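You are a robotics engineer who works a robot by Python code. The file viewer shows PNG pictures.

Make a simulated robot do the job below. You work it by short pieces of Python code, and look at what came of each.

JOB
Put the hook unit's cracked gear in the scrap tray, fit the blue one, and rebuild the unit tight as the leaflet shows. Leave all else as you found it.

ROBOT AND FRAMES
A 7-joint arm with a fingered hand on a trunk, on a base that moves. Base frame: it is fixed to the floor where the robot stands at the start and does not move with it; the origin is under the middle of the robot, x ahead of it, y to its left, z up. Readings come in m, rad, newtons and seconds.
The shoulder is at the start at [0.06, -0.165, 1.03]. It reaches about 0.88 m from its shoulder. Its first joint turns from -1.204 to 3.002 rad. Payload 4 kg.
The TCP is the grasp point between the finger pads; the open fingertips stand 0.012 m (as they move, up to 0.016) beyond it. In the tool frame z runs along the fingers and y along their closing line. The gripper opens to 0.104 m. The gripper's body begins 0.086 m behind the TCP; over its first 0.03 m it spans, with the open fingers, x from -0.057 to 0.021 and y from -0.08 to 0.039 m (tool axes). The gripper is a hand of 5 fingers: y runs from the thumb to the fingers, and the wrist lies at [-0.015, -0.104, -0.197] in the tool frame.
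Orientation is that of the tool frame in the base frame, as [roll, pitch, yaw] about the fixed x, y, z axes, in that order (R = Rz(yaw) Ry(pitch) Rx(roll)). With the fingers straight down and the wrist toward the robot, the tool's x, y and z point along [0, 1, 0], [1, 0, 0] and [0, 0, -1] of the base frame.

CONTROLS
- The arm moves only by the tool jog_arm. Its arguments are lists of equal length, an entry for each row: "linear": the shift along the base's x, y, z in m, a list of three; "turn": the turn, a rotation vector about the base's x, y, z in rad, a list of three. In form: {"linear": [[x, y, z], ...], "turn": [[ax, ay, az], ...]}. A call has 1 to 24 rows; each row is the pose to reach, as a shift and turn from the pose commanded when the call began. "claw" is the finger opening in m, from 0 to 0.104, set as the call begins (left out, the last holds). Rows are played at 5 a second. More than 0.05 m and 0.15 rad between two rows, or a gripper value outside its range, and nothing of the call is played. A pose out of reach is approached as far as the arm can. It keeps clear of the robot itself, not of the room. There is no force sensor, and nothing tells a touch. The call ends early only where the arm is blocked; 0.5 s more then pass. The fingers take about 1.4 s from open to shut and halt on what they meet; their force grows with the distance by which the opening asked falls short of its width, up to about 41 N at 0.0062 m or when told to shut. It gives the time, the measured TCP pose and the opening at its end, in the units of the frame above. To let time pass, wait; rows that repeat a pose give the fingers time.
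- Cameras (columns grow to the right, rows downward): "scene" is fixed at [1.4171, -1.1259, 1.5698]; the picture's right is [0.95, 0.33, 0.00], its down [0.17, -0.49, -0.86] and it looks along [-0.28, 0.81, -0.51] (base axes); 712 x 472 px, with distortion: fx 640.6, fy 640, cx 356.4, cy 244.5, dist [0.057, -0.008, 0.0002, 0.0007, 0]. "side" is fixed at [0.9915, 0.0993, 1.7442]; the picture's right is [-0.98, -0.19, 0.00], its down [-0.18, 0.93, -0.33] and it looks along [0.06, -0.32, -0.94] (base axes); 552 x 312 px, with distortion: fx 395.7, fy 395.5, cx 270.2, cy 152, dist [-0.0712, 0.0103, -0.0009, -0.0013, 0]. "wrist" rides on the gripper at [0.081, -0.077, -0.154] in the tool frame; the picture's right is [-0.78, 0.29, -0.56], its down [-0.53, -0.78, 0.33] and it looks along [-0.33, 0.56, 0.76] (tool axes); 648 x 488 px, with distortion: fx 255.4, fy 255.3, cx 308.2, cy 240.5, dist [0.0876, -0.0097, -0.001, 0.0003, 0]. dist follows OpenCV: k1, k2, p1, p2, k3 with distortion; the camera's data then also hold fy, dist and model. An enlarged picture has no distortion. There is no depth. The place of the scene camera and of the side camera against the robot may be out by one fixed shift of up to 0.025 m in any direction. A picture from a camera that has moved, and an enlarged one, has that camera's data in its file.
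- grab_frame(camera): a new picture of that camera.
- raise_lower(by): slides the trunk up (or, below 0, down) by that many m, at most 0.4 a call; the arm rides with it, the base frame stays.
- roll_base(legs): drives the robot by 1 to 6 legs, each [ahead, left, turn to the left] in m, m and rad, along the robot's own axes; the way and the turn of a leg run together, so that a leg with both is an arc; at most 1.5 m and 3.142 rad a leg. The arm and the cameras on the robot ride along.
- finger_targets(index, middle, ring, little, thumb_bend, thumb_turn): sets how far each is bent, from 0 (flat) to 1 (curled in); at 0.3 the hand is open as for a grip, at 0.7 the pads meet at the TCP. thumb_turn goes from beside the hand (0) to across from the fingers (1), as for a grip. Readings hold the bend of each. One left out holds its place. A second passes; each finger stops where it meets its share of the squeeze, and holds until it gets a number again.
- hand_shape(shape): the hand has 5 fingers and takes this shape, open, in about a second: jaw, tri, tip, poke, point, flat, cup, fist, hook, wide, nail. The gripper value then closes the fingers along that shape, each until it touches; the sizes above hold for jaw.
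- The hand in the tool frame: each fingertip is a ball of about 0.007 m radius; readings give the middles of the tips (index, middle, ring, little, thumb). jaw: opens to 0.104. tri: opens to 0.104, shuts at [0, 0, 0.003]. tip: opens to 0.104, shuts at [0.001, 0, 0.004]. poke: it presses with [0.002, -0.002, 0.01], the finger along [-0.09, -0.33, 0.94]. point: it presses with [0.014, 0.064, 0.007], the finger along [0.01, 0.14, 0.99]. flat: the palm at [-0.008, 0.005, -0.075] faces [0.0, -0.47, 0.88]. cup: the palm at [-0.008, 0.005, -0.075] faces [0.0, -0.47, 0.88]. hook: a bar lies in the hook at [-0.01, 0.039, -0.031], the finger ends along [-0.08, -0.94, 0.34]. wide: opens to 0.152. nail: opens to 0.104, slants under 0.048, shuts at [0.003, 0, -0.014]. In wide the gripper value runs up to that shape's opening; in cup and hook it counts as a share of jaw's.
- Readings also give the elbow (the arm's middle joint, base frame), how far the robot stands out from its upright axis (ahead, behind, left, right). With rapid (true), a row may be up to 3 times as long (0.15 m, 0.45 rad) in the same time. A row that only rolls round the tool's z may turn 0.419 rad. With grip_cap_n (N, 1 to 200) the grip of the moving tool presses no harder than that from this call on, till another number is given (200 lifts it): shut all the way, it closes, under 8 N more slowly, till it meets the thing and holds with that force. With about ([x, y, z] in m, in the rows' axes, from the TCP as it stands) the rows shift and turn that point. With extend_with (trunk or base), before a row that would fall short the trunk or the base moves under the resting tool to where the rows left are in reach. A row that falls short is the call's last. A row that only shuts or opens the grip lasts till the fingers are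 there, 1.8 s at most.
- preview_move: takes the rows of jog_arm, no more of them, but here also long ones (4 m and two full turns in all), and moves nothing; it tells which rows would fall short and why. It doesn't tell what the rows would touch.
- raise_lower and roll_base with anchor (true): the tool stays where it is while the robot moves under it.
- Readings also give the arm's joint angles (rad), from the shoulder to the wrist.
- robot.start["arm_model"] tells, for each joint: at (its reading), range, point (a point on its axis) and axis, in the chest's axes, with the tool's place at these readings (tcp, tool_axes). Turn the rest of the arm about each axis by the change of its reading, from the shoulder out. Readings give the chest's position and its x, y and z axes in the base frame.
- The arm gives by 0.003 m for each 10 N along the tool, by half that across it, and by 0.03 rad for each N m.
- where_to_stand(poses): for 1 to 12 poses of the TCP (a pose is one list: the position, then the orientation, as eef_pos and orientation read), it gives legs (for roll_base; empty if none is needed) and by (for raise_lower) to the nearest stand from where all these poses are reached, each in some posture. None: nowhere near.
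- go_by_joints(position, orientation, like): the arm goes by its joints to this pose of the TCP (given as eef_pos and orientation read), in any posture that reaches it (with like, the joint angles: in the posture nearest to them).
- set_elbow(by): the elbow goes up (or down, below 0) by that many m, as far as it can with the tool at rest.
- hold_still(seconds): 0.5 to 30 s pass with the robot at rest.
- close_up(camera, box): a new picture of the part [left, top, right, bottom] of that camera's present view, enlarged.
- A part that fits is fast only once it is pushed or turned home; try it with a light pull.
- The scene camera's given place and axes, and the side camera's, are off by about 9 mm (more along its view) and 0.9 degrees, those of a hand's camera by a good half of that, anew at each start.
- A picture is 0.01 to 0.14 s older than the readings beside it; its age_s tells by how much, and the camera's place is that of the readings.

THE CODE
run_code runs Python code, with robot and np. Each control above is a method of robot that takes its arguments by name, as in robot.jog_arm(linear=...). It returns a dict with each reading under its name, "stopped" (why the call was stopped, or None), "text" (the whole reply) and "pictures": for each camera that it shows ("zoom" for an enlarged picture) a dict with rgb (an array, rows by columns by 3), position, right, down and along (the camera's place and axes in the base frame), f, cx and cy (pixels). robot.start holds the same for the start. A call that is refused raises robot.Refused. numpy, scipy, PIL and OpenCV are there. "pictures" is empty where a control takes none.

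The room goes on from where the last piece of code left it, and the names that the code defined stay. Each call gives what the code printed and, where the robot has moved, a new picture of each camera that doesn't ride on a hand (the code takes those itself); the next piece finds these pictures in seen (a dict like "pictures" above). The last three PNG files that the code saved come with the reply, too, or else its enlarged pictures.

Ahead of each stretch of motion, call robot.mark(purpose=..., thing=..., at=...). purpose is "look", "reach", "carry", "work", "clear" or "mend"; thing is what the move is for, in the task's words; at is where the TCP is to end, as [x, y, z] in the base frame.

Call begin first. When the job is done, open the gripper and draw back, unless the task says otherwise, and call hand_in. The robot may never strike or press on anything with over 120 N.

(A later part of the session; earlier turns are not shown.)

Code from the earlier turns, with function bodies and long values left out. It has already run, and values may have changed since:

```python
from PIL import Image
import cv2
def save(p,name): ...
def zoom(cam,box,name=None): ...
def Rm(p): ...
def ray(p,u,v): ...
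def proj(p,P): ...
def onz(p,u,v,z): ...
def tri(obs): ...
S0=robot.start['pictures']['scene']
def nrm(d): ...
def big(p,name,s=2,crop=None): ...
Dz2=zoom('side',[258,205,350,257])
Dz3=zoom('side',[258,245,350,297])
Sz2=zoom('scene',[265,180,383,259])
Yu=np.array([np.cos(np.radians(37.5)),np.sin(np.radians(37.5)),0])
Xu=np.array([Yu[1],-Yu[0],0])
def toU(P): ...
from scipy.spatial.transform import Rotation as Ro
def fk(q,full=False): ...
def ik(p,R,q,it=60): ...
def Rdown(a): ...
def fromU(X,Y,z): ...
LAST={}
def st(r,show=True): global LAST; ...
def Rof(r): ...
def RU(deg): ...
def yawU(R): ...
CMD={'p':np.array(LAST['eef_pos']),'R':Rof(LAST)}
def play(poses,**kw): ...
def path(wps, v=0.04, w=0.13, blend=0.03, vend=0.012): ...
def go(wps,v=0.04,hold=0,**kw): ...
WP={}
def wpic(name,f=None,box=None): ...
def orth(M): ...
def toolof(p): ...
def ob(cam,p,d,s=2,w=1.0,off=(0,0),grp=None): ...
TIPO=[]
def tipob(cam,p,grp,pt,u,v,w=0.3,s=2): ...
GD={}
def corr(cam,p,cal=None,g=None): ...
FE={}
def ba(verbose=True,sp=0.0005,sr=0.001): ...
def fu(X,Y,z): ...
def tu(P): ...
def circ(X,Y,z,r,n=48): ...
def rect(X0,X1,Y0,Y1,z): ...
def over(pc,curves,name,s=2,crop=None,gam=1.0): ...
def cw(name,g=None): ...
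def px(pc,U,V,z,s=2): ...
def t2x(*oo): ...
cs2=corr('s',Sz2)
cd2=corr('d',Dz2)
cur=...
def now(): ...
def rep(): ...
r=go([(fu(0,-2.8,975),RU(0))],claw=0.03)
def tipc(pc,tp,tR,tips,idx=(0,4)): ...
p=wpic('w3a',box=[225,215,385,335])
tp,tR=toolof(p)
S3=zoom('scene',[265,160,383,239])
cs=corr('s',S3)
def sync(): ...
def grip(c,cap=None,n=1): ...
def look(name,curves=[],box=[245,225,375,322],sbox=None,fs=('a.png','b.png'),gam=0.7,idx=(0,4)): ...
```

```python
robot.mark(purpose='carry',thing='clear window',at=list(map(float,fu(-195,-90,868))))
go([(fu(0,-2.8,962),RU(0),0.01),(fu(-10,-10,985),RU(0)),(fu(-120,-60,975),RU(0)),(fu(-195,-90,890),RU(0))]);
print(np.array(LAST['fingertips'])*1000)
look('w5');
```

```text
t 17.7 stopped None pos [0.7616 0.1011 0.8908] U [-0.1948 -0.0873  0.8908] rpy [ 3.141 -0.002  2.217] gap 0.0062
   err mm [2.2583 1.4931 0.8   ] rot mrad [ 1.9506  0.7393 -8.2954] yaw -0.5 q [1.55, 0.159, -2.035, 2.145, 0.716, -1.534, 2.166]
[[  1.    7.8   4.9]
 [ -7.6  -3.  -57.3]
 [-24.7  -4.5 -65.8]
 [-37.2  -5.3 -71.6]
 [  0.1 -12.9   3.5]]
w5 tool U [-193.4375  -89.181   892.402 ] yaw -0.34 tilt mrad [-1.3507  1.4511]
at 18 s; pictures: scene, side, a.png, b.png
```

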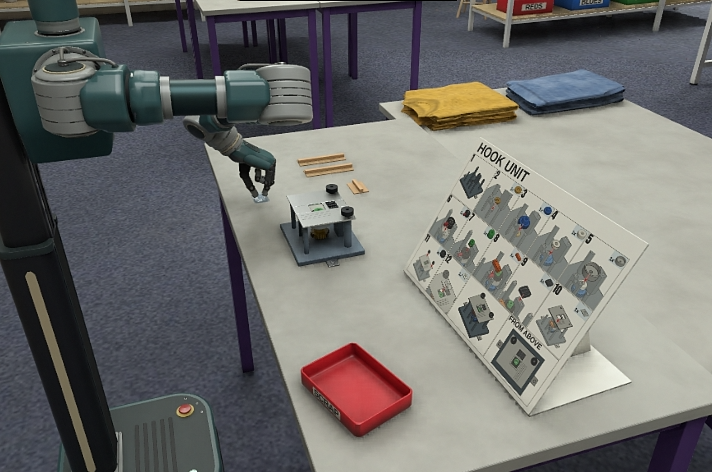

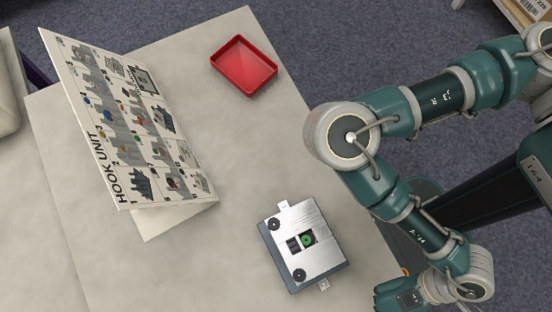

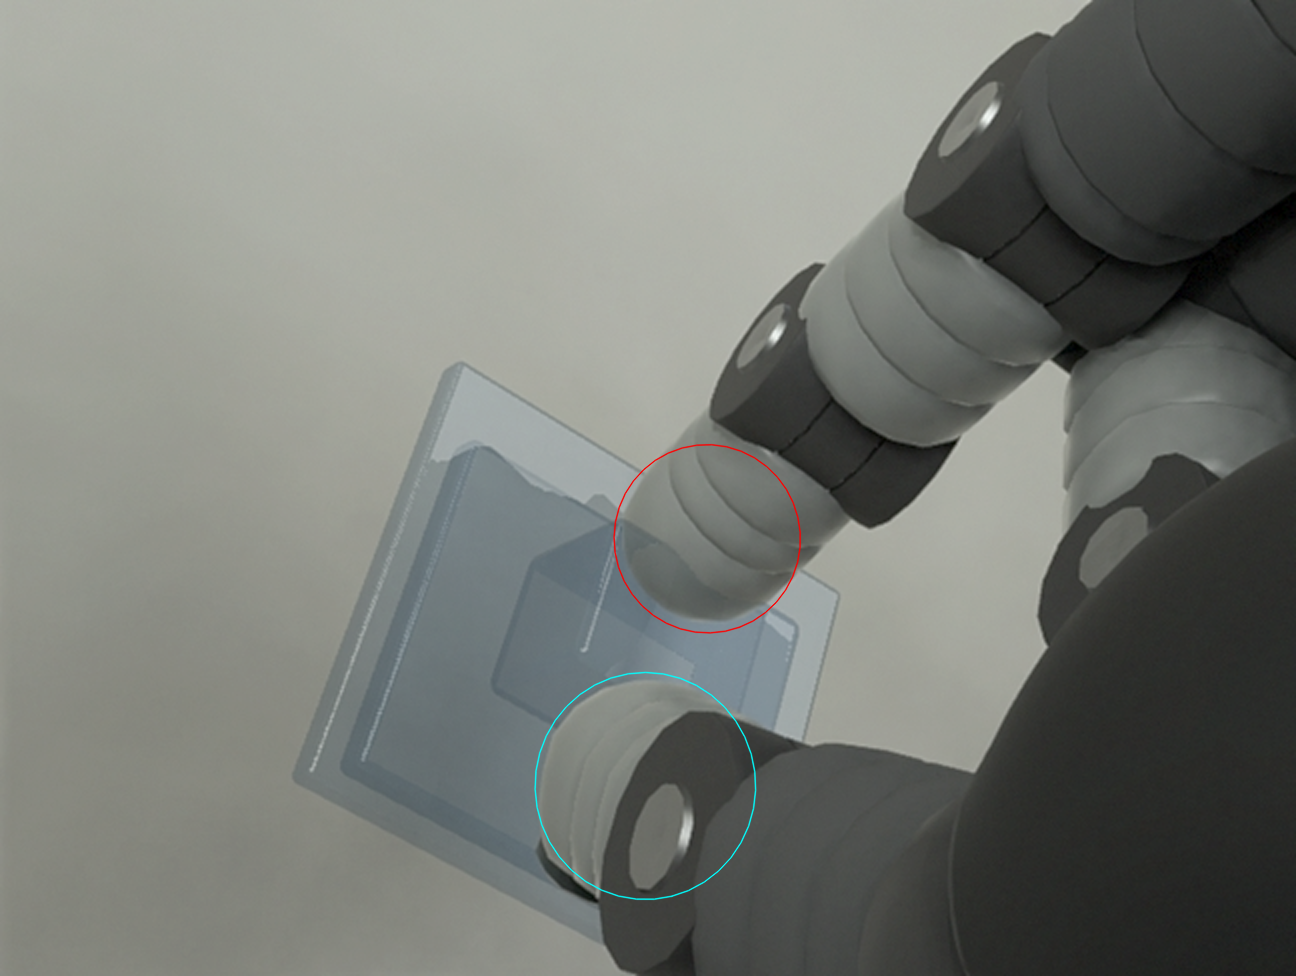

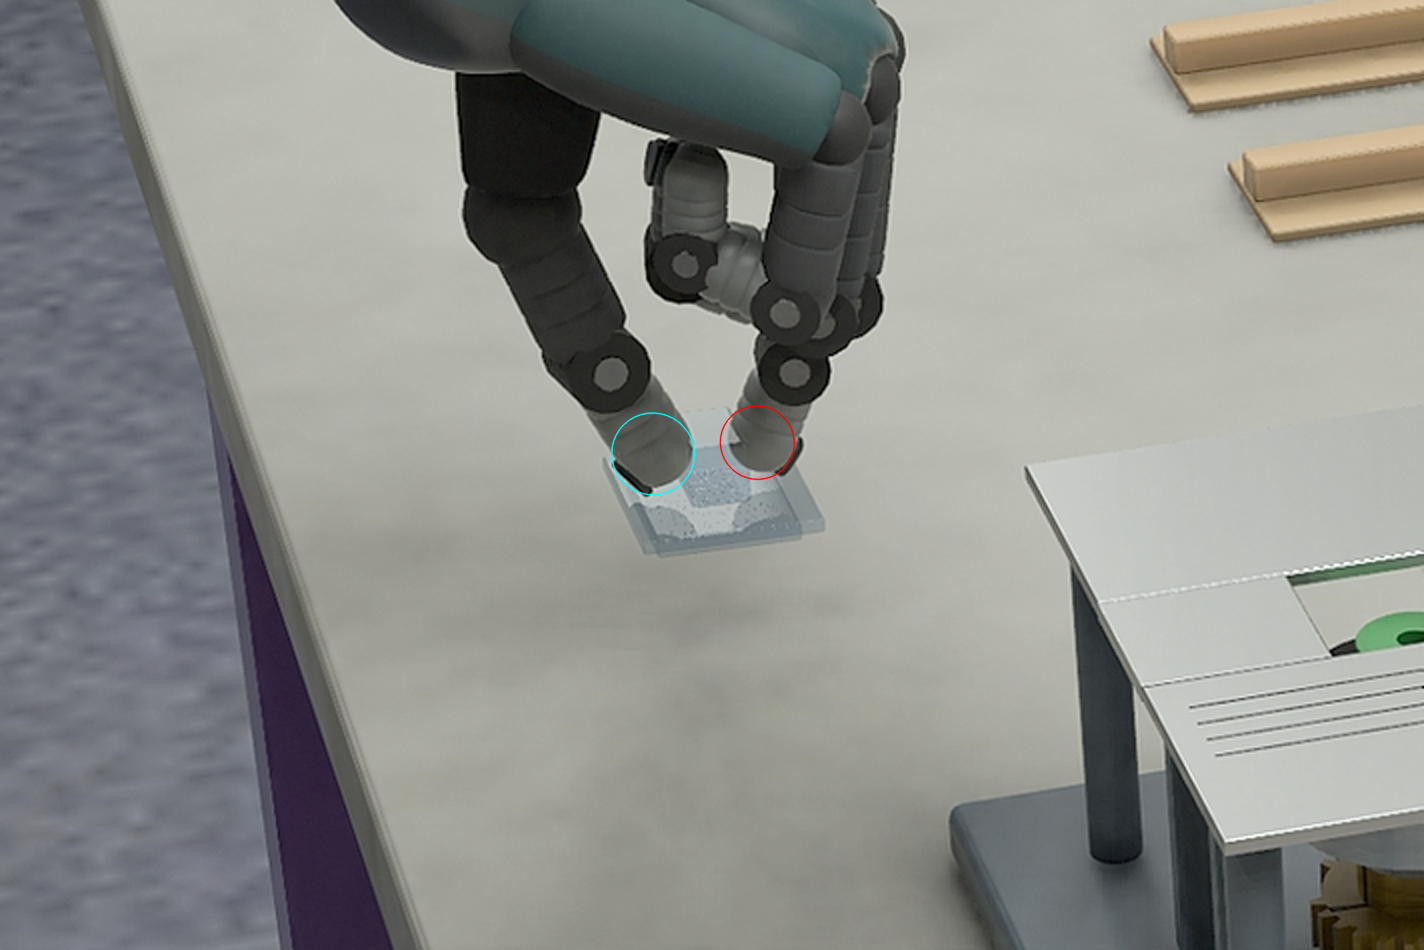

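```python
Dopen=zoom('side',[258,215,350,267])
sync()
go([(fu(-194,-89.5,869.4),RU(0))],v=0.012);rep()
robot.mark(purpose='clear',thing='clear window',at=list(map(float,fu(-194,-89.5,900))))
grip(0.028)
look('w6');
PARK={'win':tu(now()[0])}
ps=[(fu(-194,-89.5,900),RU(0)),(fu(-120,0,990),RU(-45)),(fu(-56,46.2,985),RU(-90)),(fu(-56,46.2,950),RU(-90))]+[(fu(-56,46.2,950),RU(a)) for a in range(-60,211,30)]
def preview(ps):
    lin=[[float(a) for a in (p-CMD['p'])] for p,R in ps];tr=[[float(a) for a in Ro.from_matrix(R@CMD['R'].T).as_rotvec()] for p,R in ps]
    r=robot.preview_move(linear=lin,turn=tr);print(r['text']);return r
preview(ps);
```

```text
t 18.7 stopped None pos [0.7585 0.1002 0.8688] U [-0.196  -0.0903  0.8688] rpy [-3.141 -0.003  2.229] gap 0.0063
   err mm [-1.8471  1.0821 -0.6   ] rot mrad [2.015  2.3002 3.7061] yaw 0.2 q [1.457, 0.169, -2.042, 2.112, 0.628, -1.543, 2.135]
cam-tool U [-195.1722  -90.4721  871.0582] cmd U [-194.   -89.5  869.4] read U [-195.9829  -90.3067  868.8   ] rot err mrad [ 3.5831 -0.162   2.5631]
t 20.3 stopped None pos [0.7588 0.1    0.8686] U [-0.1956 -0.0902  0.8686] rpy [-3.139 -0.001  2.229] gap 0.0319
   err mm [-1.5471  0.8821 -0.8   ] rot mrad [-0.7899  2.6642  3.7065] yaw 0.2 q [1.457, 0.171, -2.044, 2.11, 0.628, -1.539, 2.136]
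   tips [  0.1  21.9   2.6  -7.1  -3.1 -48.  -24.8  -7.9 -56.7 -36.4  -9.4 -64.6  -0.6 -22.1   2.6]
w6 tool U [-194.5883  -90.4849  870.3837] yaw 0.21 tilt mrad [-2.8177  0.1345]
would fall short: row 14 (row 14: joint 3, 7 at its end (1 is at the shoulder); short by 0.001 m and 0.401 rad; another posture of the arm reaches the last pose; with extend_with the robot looks for a place from which the rows are in reach)
fingertips at the last pose, as now bent (base frame): [[0.943, 0.052, 0.945], [0.946, 0.079, 0.996], [0.931, 0.089, 1.005], [0.922, 0.095, 1.012], [0.96, 0.093, 0.945]]
at 20 s; pictures: scene, side, a.png, b.png
```

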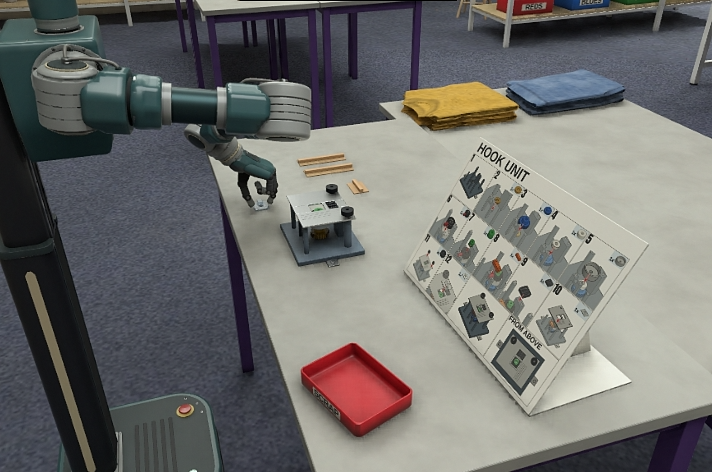

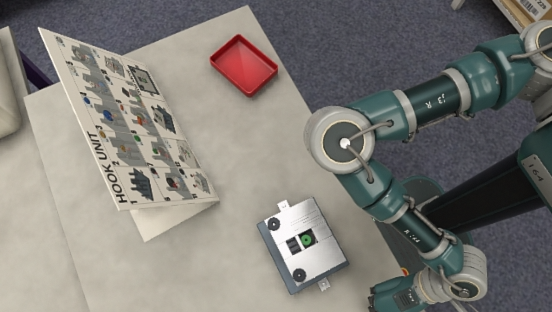

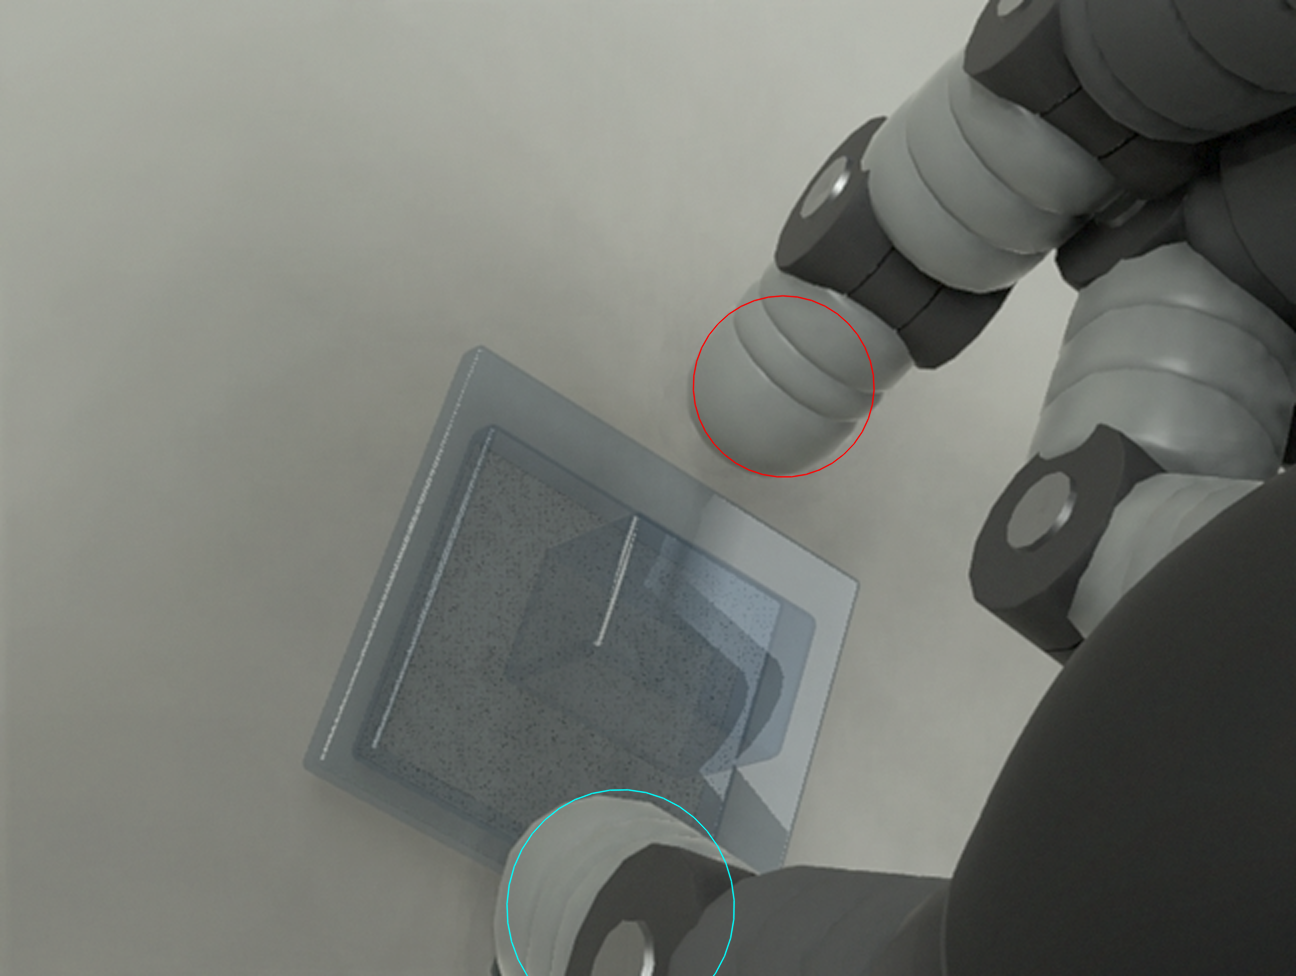

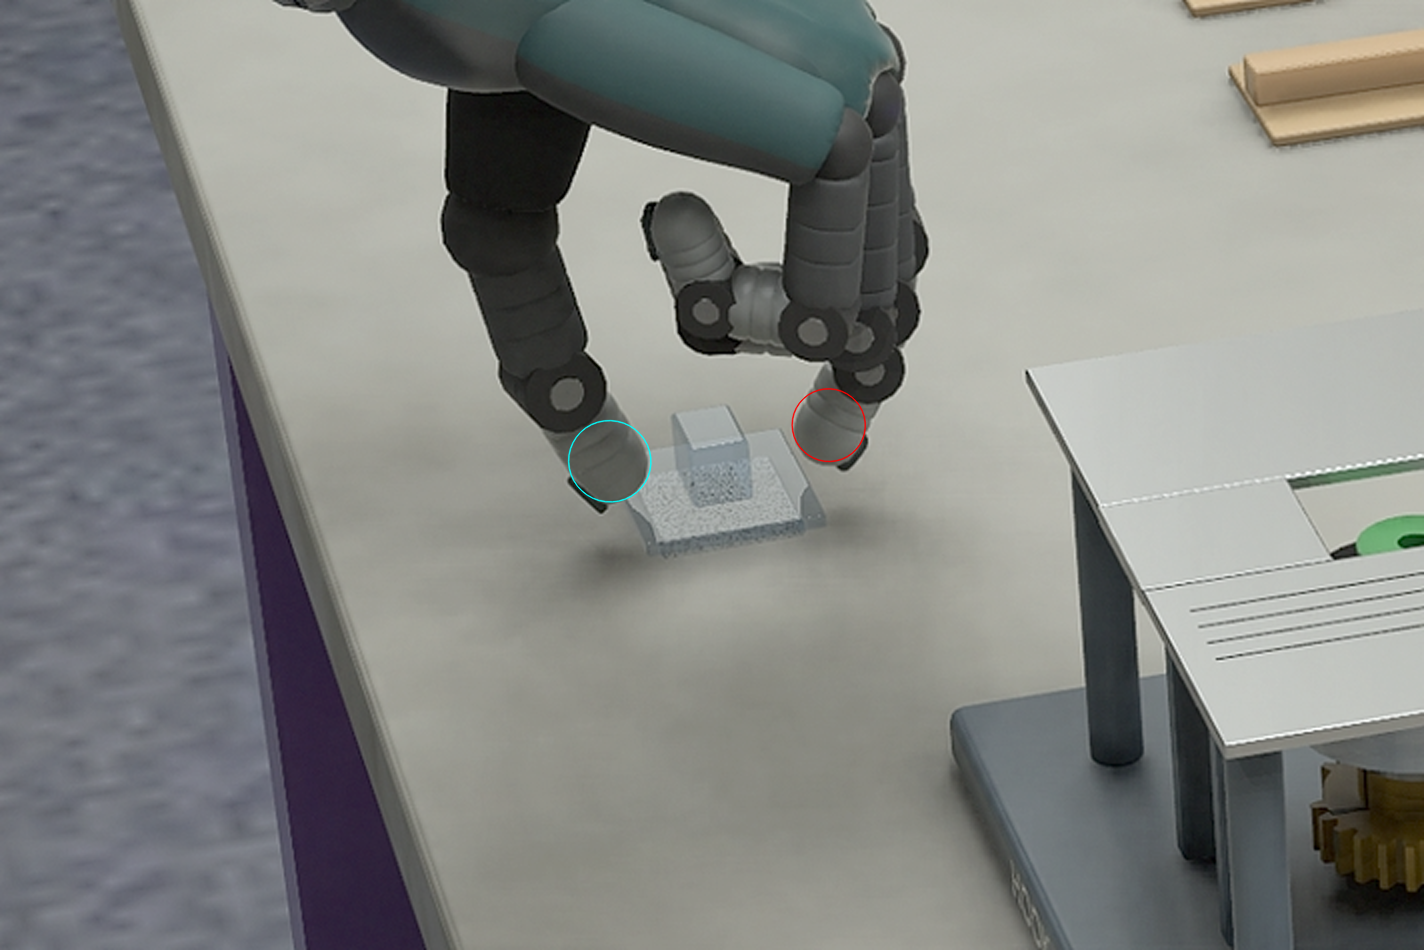

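```python
robot.mark(purpose='reach',thing='left thumb nut',at=list(map(float,fu(-56,46.2,950.5))))
sync()
go([(fu(-194,-89.5,900),RU(0)),(fu(-140,-20,990),RU(-45)),(fu(-56,46.2,995),RU(-90))]);
r=st(robot.hand_shape(shape='tri'));print(np.array(r['fingertips'])*1000)
sync()
go([(fu(-56,46.2,968),RU(-90))],v=0.012,claw=0.044,hold=1);print(np.array(LAST['fingertips'])*1000)
nutc=[circ(-56,46.2,950,13),circ(56,46.2,950,13),rect(-72.8,72.8,-51.6,59.8,935.4)]
look('w7',nutc,box=[190,190,390,340],idx=(0,1,4));
```

```text
t 23.7 stopped None pos [0.9536 0.0736 0.9928] U [-0.0561  0.0483  0.9928] rpy [-3.135  0.     0.652] gap 0.0319
   err mm [ 1.5857  1.3559 -2.2   ] rot mrad [ 5.2353  4.0068 -2.4985] yaw -90.1 q [1.819, 0.229, -2.009, 1.562, 1.621, -1.81, 2.81]
t 24.6 stopped None pos [0.9534 0.0738 0.9928] U [-0.0564  0.0482  0.9928] rpy [-3.136  0.001  0.655] gap 0.1014
[[  8.3  57.6   3.4]
 [ -8.1  55.    4.2]
 [-25.8  -7.3 -54.5]
 [-36.5  -9.3 -62.7]
 [ -1.1 -57.6   2.2]]
t 26.0 stopped None pos [0.9527 0.0721 0.9662] U [-0.0555  0.0467  0.9662] rpy [3.138 0.003 0.656] gap 0.0439
   err mm [ 0.6857 -0.1441 -1.8   ] rot mrad [-4.6767  0.1895  1.5069] yaw -89.9 q [1.773, 0.218, -2.03, 1.555, 1.59, -1.787, 2.827]
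[[  7.8  27.7   4.1]
 [-10.   27.2   2.9]
 [-25.7  -7.1 -55.8]
 [-36.2  -7.3 -62.3]
 [  0.  -28.5   3.5]]
w7 tool U [-54.0888  45.1383 967.4912] yaw -89.98 tilt mrad [ 1.5432 -4.5666]
at 26 s; pictures: scene, side, a.png, b.png
```

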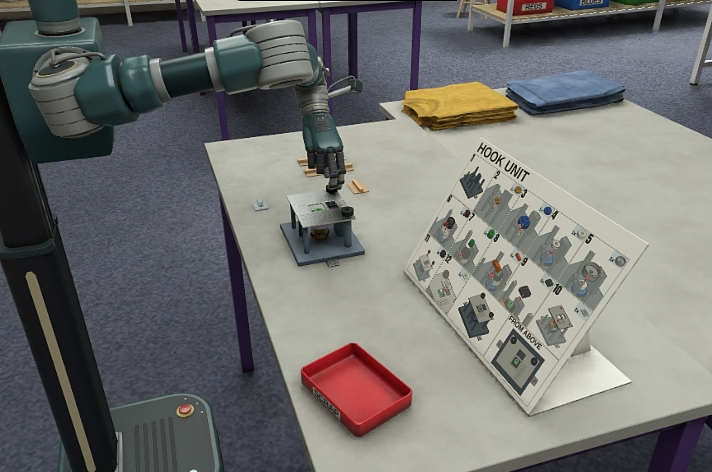

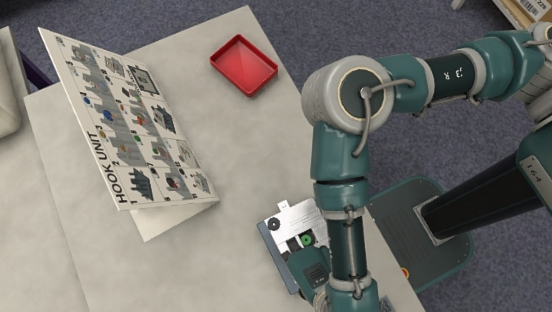

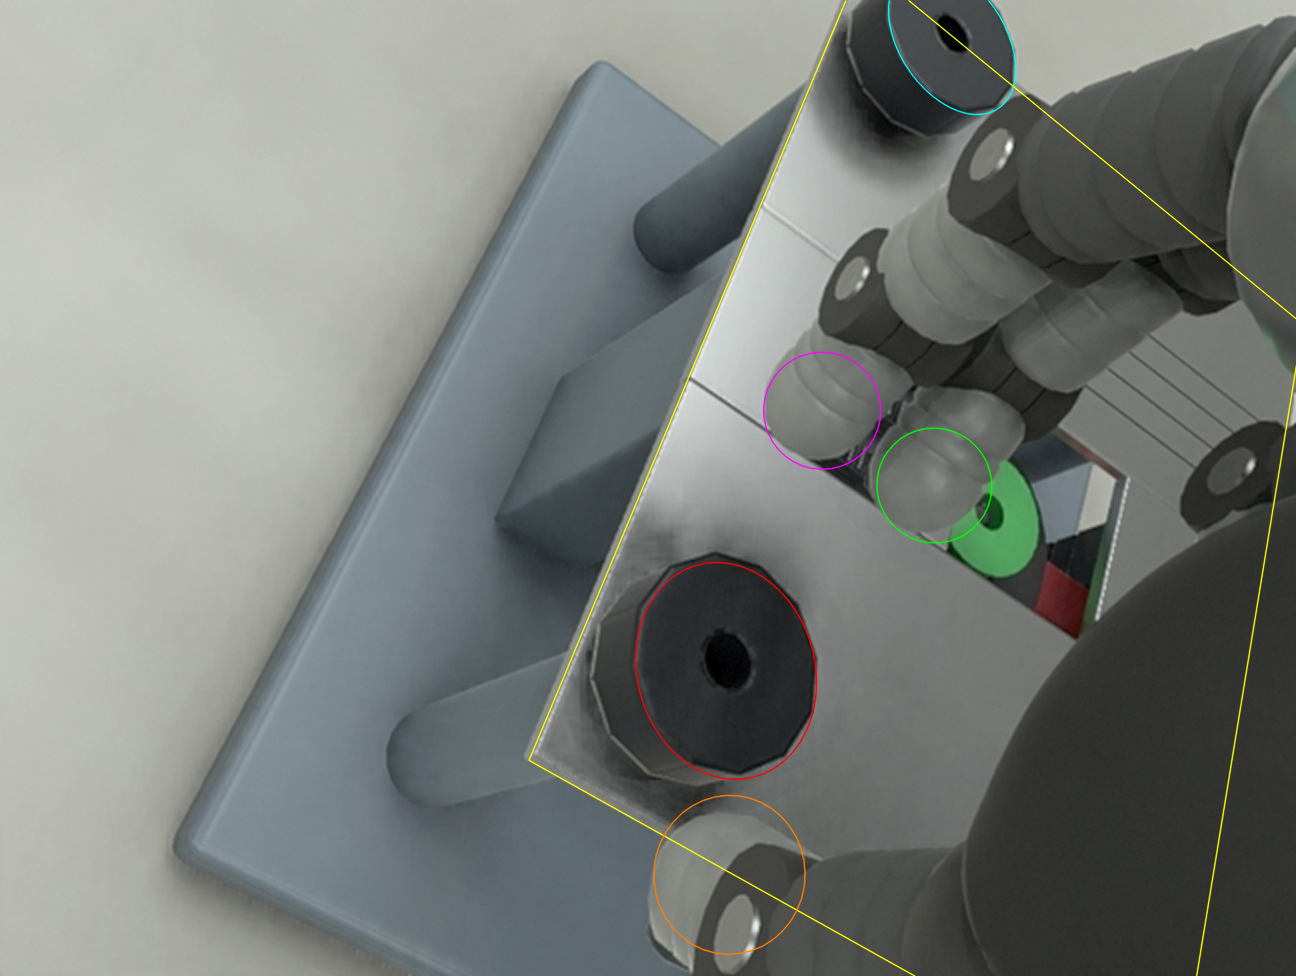

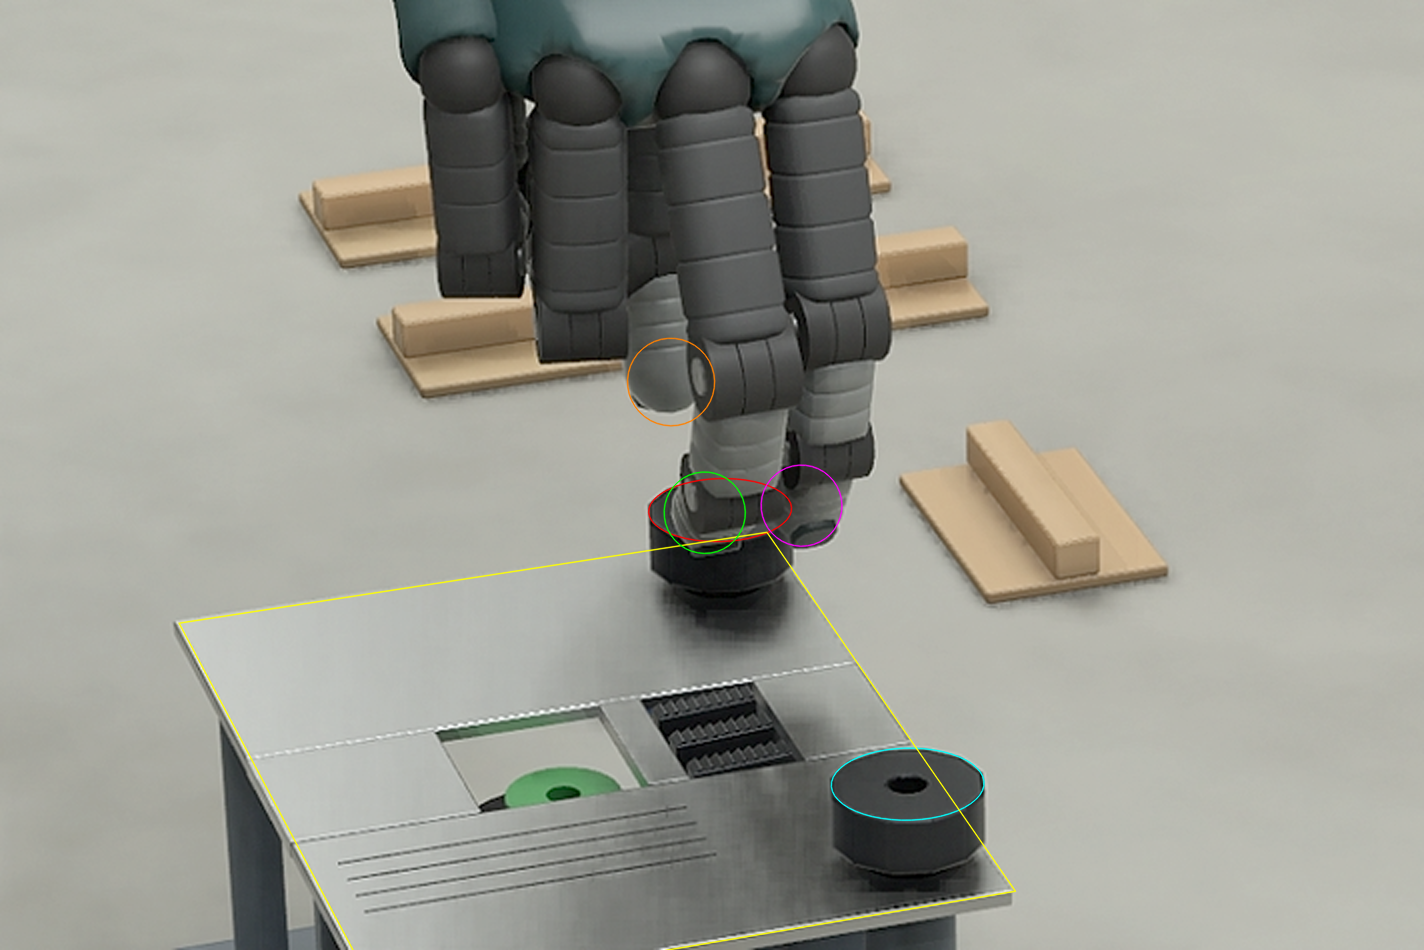

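```python
ob('w',WP['w7'],dict(nutL=(728,660),nutR=(953,33),BL=(530,757),sLb=(690,378),sRb=(762,206)),w=0.6,grp='w7')
ob('w',WP['w3a'],dict(sLb=(601,108)),w=0.6,grp='w3')
ob('w',WP['w1b'],dict(sLb=(898,568),sRb=(1000,638)),grp='w1')
ob('s',Sz2,dict(sLb=(943,230),sLf=(336,326),sRb=(998,311),sRf=(381,410)),w=0.7)
ob('d',Dz2,dict(sRb=(222,484),sRf=(797,193),sLf=(889,364)));ob('d',Dz3,dict(sLb=(308,180)))
tipob('w',WP['w3a'],'w3',WP['w3a']['tips'][0],796,398,0.15)
tipob('w',WP['w7'],'w7',WP['w7']['tips'][0],823,402,0.15);tipob('w',WP['w7'],'w7',WP['w7']['tips'][1],929,477,0.15)
tipob('s',S3,'w3',WP['w3a']['tips'][0],736,372,0.2);tipob('s',S3,'w3',WP['w3a']['tips'][4],486,408,0.2)
for i,t in enumerate(TIPO[:6]): TIPO[i]=t[:6]+(0.15,)
ba()
```

```text
cost 46.29789969234574 275
w [ 5.5906 -3.4488  2.0837  0.4667  4.9823 10.1365] +- [0.5217 0.5931 0.6843 1.4457 1.3552 2.0937]
s [ 4.7415 23.7909 -2.0865  6.0487  5.9278 -6.5976] +- [3.2289 2.9448 2.5846 1.4388 2.2661 1.7248]
d [12.2307 13.4663  3.6003 -6.1308 -0.377   6.5043] +- [3.3557 2.9247 2.1221 3.5012 4.0672 2.6228]
w0 [-0.3957 -0.3885  1.1602 -0.9159  0.6888  0.707 ]
w1 [ 0.3406  0.1782  0.1083  0.0394 -0.476   0.4558]
w2 [-0.3612  0.0354 -0.1083  0.1939  0.3748 -0.4369]
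w3 [ 0.3361 -0.5204  0.1856  0.0227 -0.1301 -0.142 ]
w7 [-0.2866  0.2684 -0.3195  0.1391  0.0264 -0.0562]
BL [-72.8679  59.5964 935.6732] +- [0.4546 0.4425 0.5574]
BR [ 72.6764  59.9745 935.6775] +- [0.5386 0.5557 0.5593]
FL [-72.7014 -51.6232 935.6746] +- [0.4217 0.4397 0.5537]
FR [ 72.9061 -51.3392 935.6903] +- [0.525  0.5614 0.5571]
boltL [-97.2987  -0.1938 857.5503] +- [0.5137 0.4915 0.7084]
boltR [ 96.9724   0.1286 857.5358] +- [0.6807 0.8357 0.7145]
gear [-182.4801   72.3983  868.746 ] +- [0.6995 0.5556 0.8717]
nutL [-56.0502  46.2153 950.1558] +- [0.436  0.4371 0.5556]
nutR [ 55.7545  46.2791 950.1757] +- [0.5026 0.5303 0.5618]
r1bl [-436.2979  184.5437  852.9652] +- [1.1029 0.9686 0.813 ]
r1br [-397.0201  184.9305  852.5791] +- [1.0456 0.9184 0.7977]
r1fl [-436.1136   55.5584  852.4917] +- [1.0016 0.8681 0.7814]
r1fr [-396.8913   55.9197  852.4302] +- [0.9045 0.803  0.7652]
r2bl [-364.3117  184.7556  852.7035] +- [1.0106 0.8536 0.788 ]
r2br [-324.9423  184.726   852.6305] +- [0.9521 0.8113 0.7887]
r2fl [-364.2293   55.3736  852.4289] +- [0.8555 0.7528 0.7666]
r2fr [-324.8618   55.8233  852.5581] +- [0.7985 0.6919 0.754 ]
r3bl [-250.0864  179.9154  852.8506] +- [0.831  0.6871 0.7707]
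r3br [-190.5484  180.016   852.5653] +- [0.7664 0.6586 0.7556]
r3fl [-250.0812  140.5082  852.7447] +- [0.7748 0.6482 0.7481]
r3fr [-190.7809  140.9143  852.6308] +- [0.7066 0.599  0.7333]
sLb [-16.1591  59.6439 936.0176] +- [0.4496 0.4547 0.5906]
sLf [-16.2393 -51.5426 936.1198] +- [0.4568 0.5037 0.6498]
sRb [ 16.1522  59.6572 935.9678] +- [0.4752 0.4914 0.6051]
sRf [ 16.2703 -51.5232 936.0531] +- [0.4728 0.5272 0.6472]
out w w0 FL [ 2.6836 -0.8128]
tips [-0.495  -0.3336  0.3456 -0.1392  2.1044 -1.5195 -0.5944  0.494  -0.9351 -1.5046 -0.3599  0.3441 -0.285  -0.5376 -0.4397  0.7883  0.3296  0.771   0.7277
 -0.0865  0.0726 -0.6216]
at 26 s; pictures: none, as the robot has not moved
```

```python
sync()
go([(fu(-56.5,46.6,950.7),RU(-90))],v=0.012);rep()
robot.mark(purpose='work',thing='left thumb nut',at=list(map(float,fu(-56,46.2,951))))
grip(0.0,cap=25);rep()
look('w8',nutc,idx=(0,1,4));
def twist(deg,dz=0,step=18,shift=None,**kw):
    n=int(np.ceil(abs(deg)/step));p0=CMD['p'].copy();R0=CMD['R'].copy()
    sh=np.array([0,0,dz/1000.]) if shift is None else shift
    ts=np.arange(1,n+1)/n
    return play([(p0+sh*t,Ro.from_rotvec([0,0,np.radians(deg)*t]).as_matrix()@R0) for t in ts],**kw)
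```

```text
t 26.8 stopped None pos [0.9512 0.0744 0.9507] U [-0.0582  0.0469  0.9507] rpy [3.138 0.003 0.656] gap 0.044
   err mm [-0.8272  1.5157 -0.    ] rot mrad [-4.6767  0.1895  1.5069] yaw -89.9 q [1.744, 0.199, -2.053, 1.531, 1.574, -1.758, 2.833]
cam-tool U [-56.9839  46.1994 950.957 ] cmd U [-56.5  46.6 950.7] read U [-58.2061  46.8664 950.7   ] rot err mrad [-5.5888  2.0554  1.0334]
t 28.8 stopped None pos [0.9512 0.0743 0.9503] U [-0.0581  0.0468  0.9503] rpy [3.138 0.005 0.654] gap 0.0208
   err mm [-0.8272  1.4157 -0.4   ] rot mrad [-5.8936  1.7812 -0.4895] yaw -90.0 q [1.744, 0.199, -2.053, 1.532, 1.574, -1.758, 2.834]
   tips [  8.7  16.1   4.3  -9.4  16.7   3.2 -24.6  -7.2 -60.6 -34.   -6.5 -67.4   1.2 -15.8   1.5]
cam-tool U [-56.925   46.1932 950.6177] cmd U [-56.5  46.6 950.7] read U [-58.1267  46.8055 950.3   ] rot err mrad [-5.3522  1.3095  0.2757]
w8 tool U [-56.925   46.1932 950.6177] yaw -89.98 tilt mrad [ 3.4496 -4.2966]
at 29 s; pictures: scene, side, a.png, b.png
```

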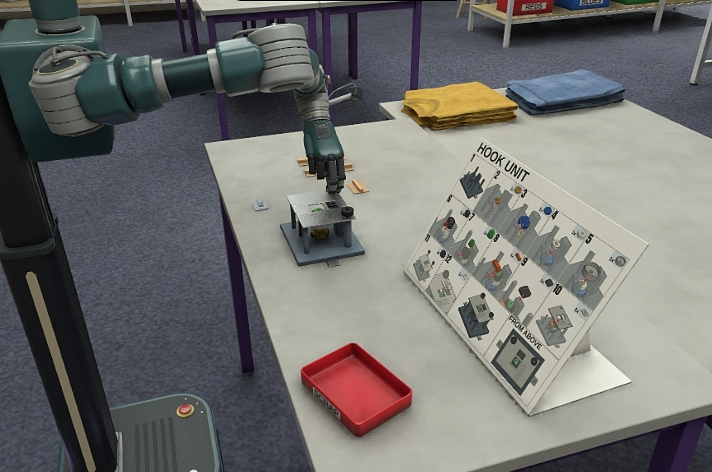

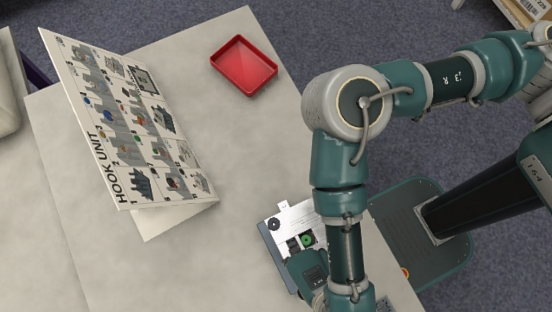

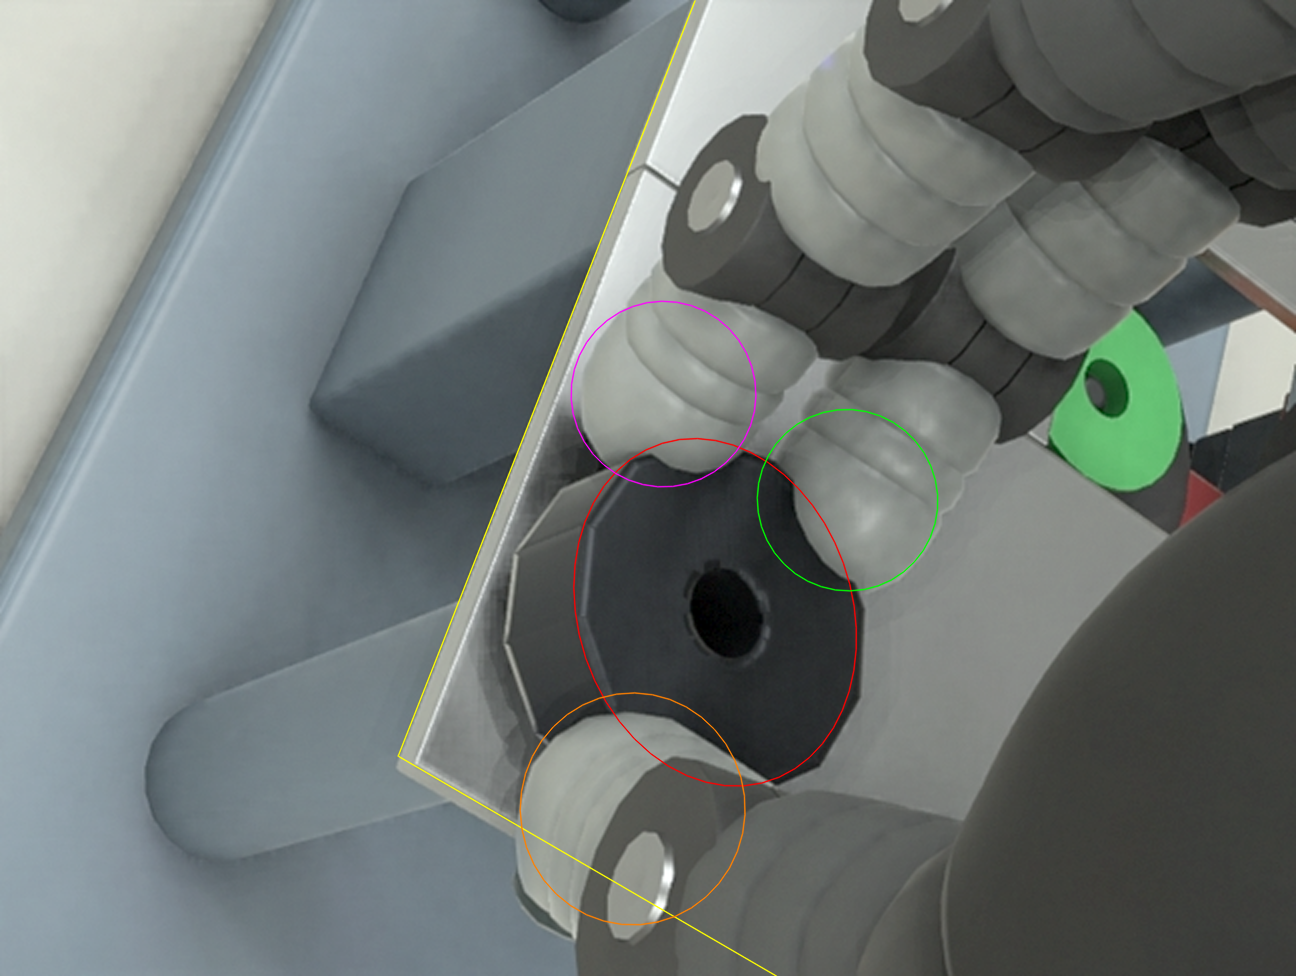

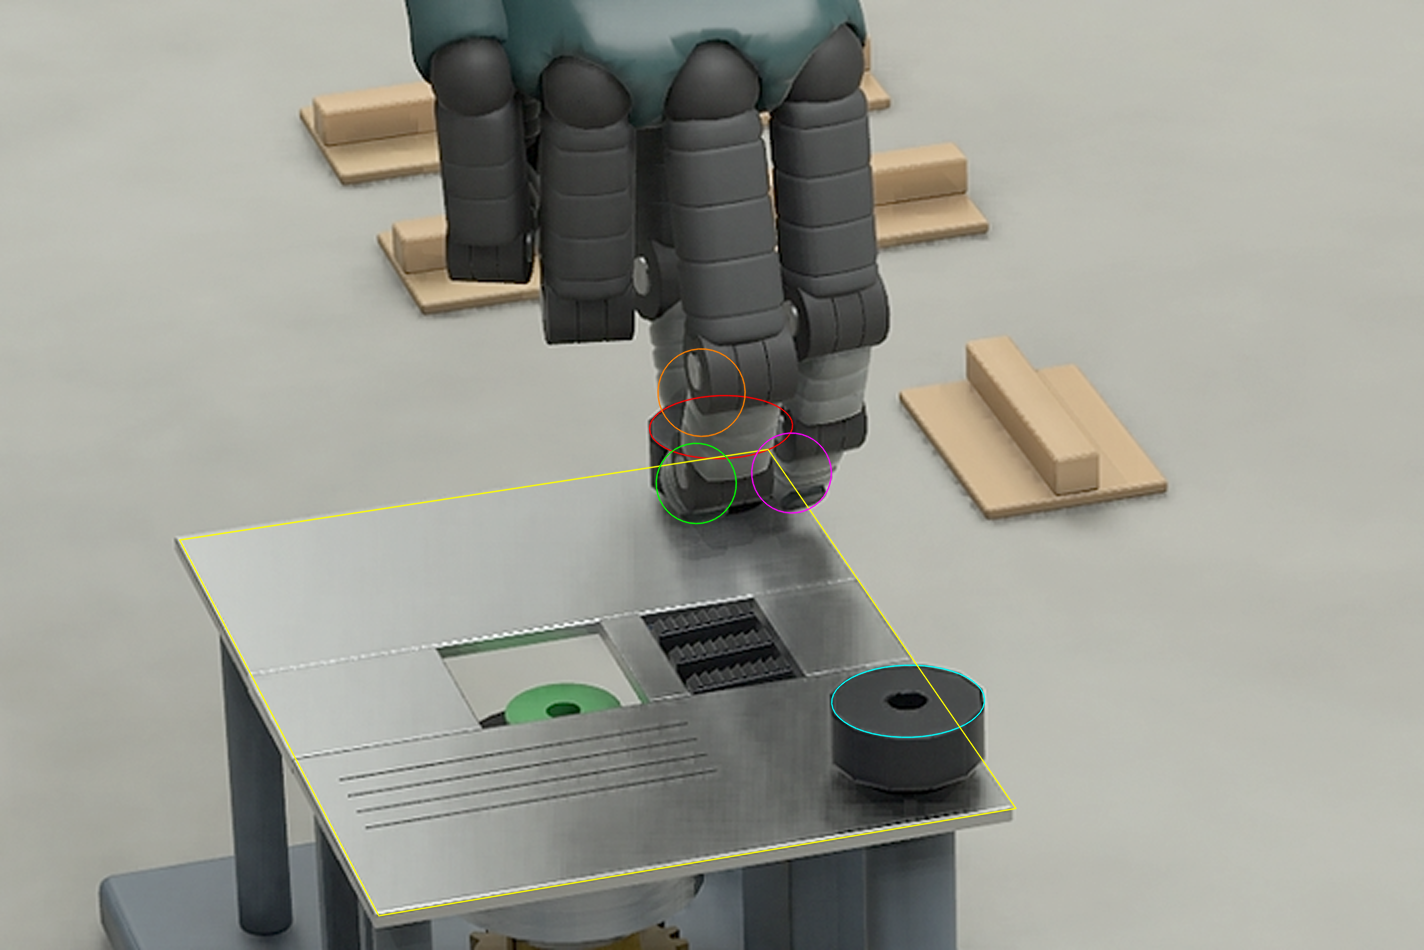

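```python
twist(90,step=15);print(np.array(LAST['fingertips'])*1000);rep()
look('w9',nutc,idx=(0,1,4));
```

```text
t 30.6 stopped None pos [0.9515 0.0754 0.9504] U [-0.0588  0.0477  0.9504] rpy [3.141 0.001 2.225] gap 0.0165
   err mm [-0.5272  2.5157 -0.3   ] rot mrad [-0.4327 -1.0789 -0.2945] yaw -0.0 q [1.88, 0.557, -2.206, 2.04, 0.857, -1.047, 1.768]
[[  7.9  14.4   3.1]
 [ -7.9  15.5   3.5]
 [-25.   -3.6 -64.7]
 [-36.9  -4.4 -70.8]
 [ -1.1 -17.5   3. ]]
cam-tool U [-57.7495  45.9527 952.8175] cmd U [-56.5  46.6 950.7] read U [-58.8168  47.7132 950.4   ] rot err mrad [-1.1501 -0.8825  1.2823]
w9 tool U [-57.7495  45.9527 952.8175] yaw 0.07 tilt mrad [1.4497 0.0009]
at 31 s; pictures: scene, side, a.png, b.png
```

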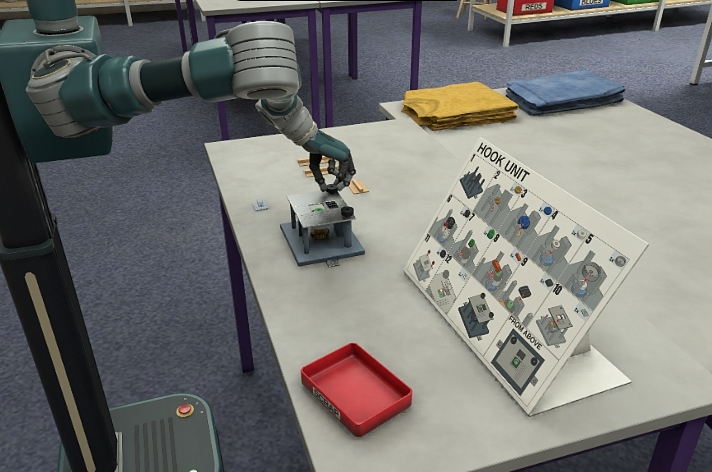

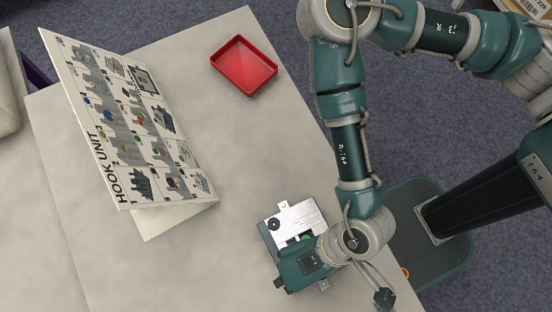

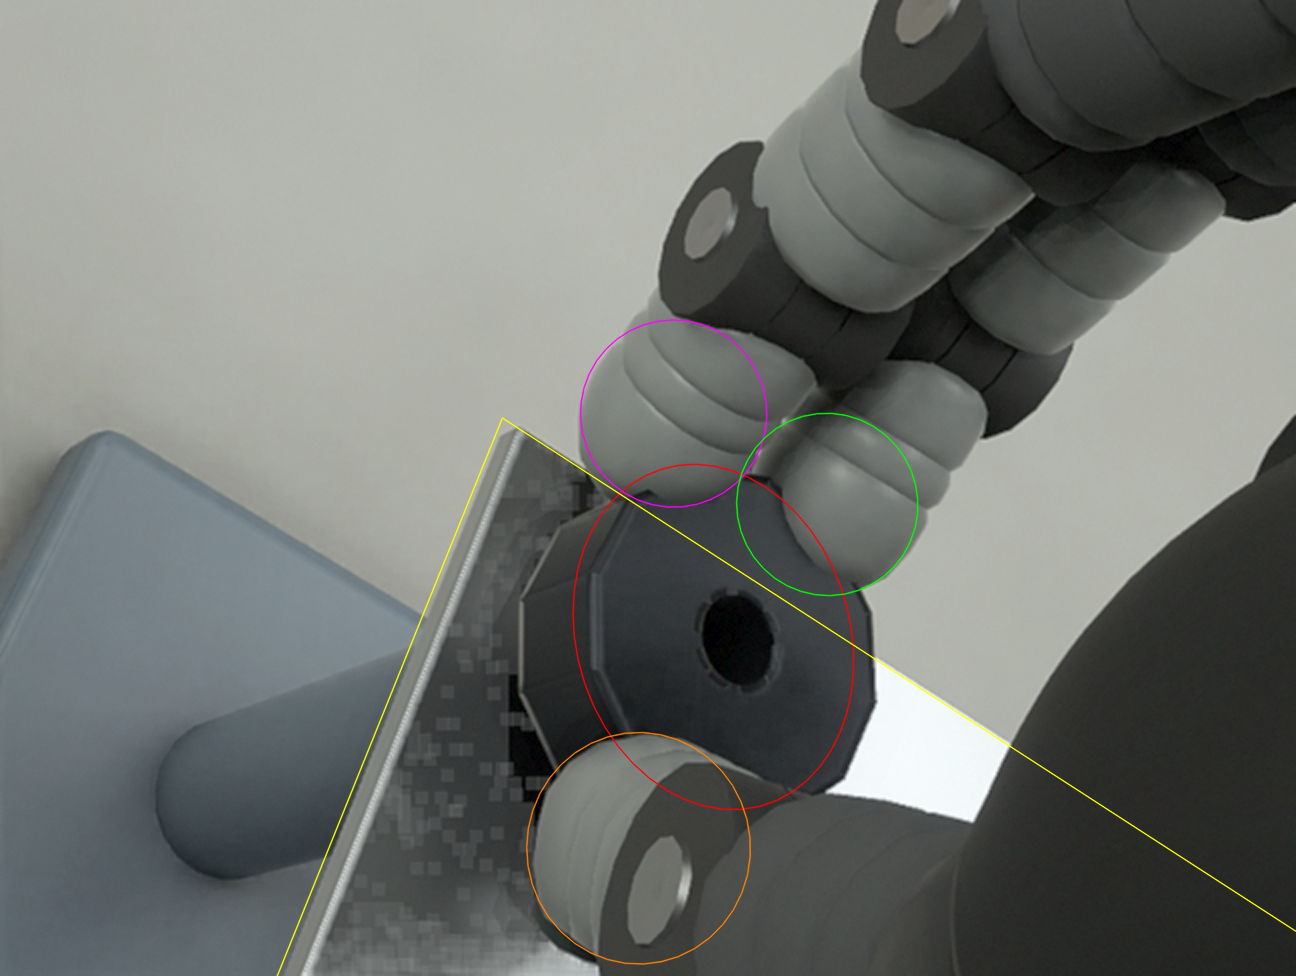

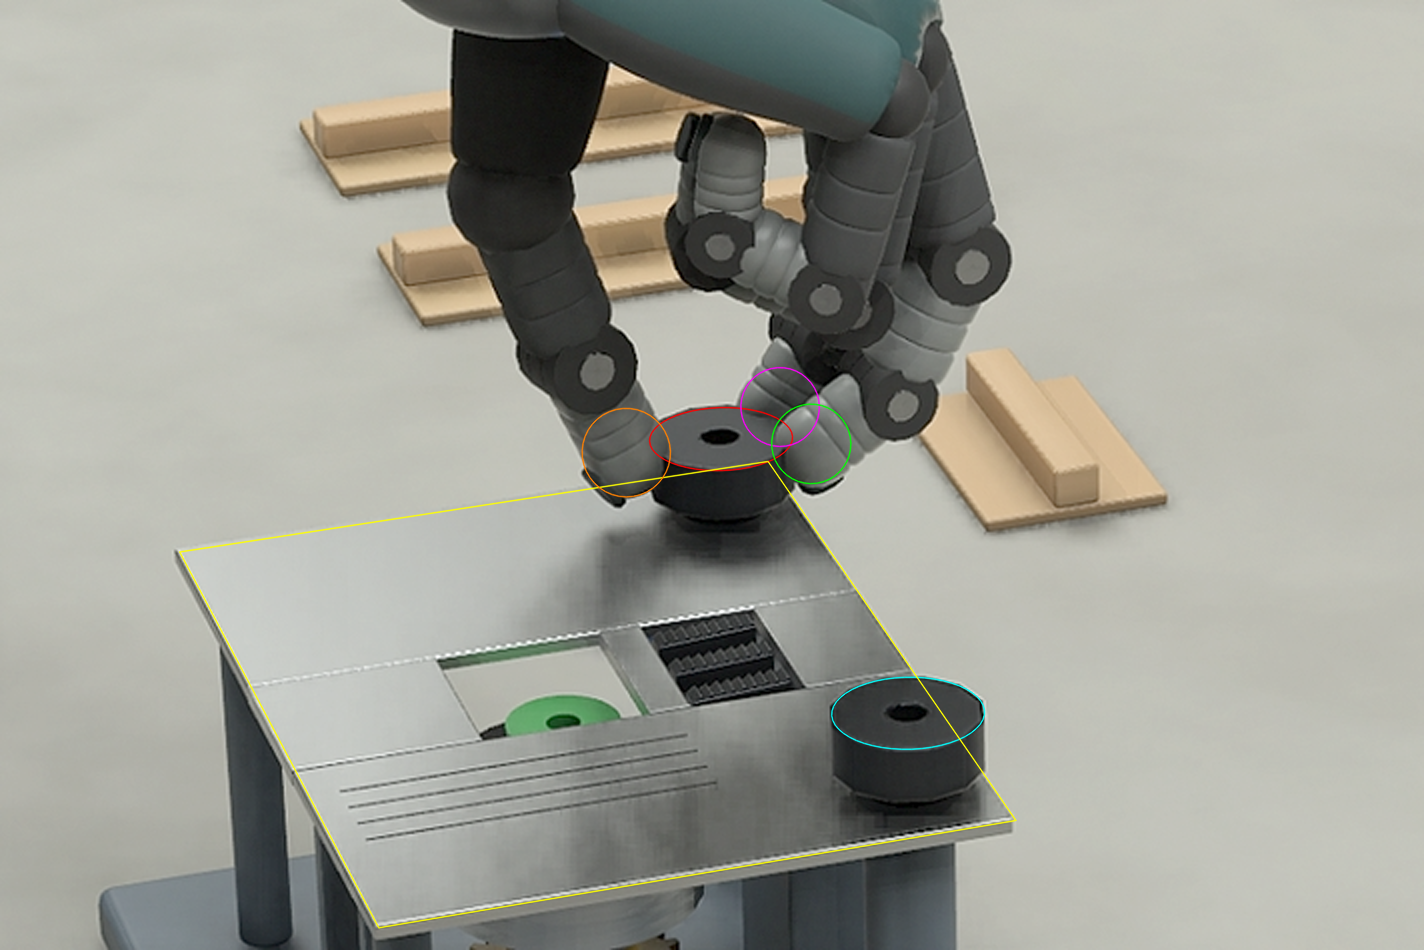

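```python
twist(175,step=18);print(np.array(LAST['fingertips'])*1000);rep()
SB=[273,150,391,229]
look('w10',nutc,sbox=SB,idx=(0,1,4));
```

```text
t 33.4 stopped None pos [0.9548 0.071  0.9521] U [-0.0533  0.0477  0.9521] rpy [-3.138  0.    -1.009] gap 0.0174
   err mm [ 2.7728 -1.8843  1.4   ] rot mrad [ 1.9221 -3.0353 -5.4357] yaw -185.3 q [1.534, 0.312, -1.763, 1.094, 2.117, -1.799, -2.272]
[[  8.9  15.4   3.5]
 [ -8.   16.8   3.2]
 [-25.   -3.6 -64.7]
 [-36.9  -4.4 -70.8]
 [  0.8 -15.7   1.7]]
cam-tool U [-53.2825  45.274  950.8778] cmd U [-56.5  46.6 950.7] read U [-53.3171  47.6527 952.1   ] rot err mrad [ 0.2944 -0.2765 -2.8022]
w10 tool U [-53.2825  45.274  950.8778] yaw -185.16 tilt mrad [-0.0647  0.3986]
at 33 s; pictures: scene, side, a.png, b.png
```

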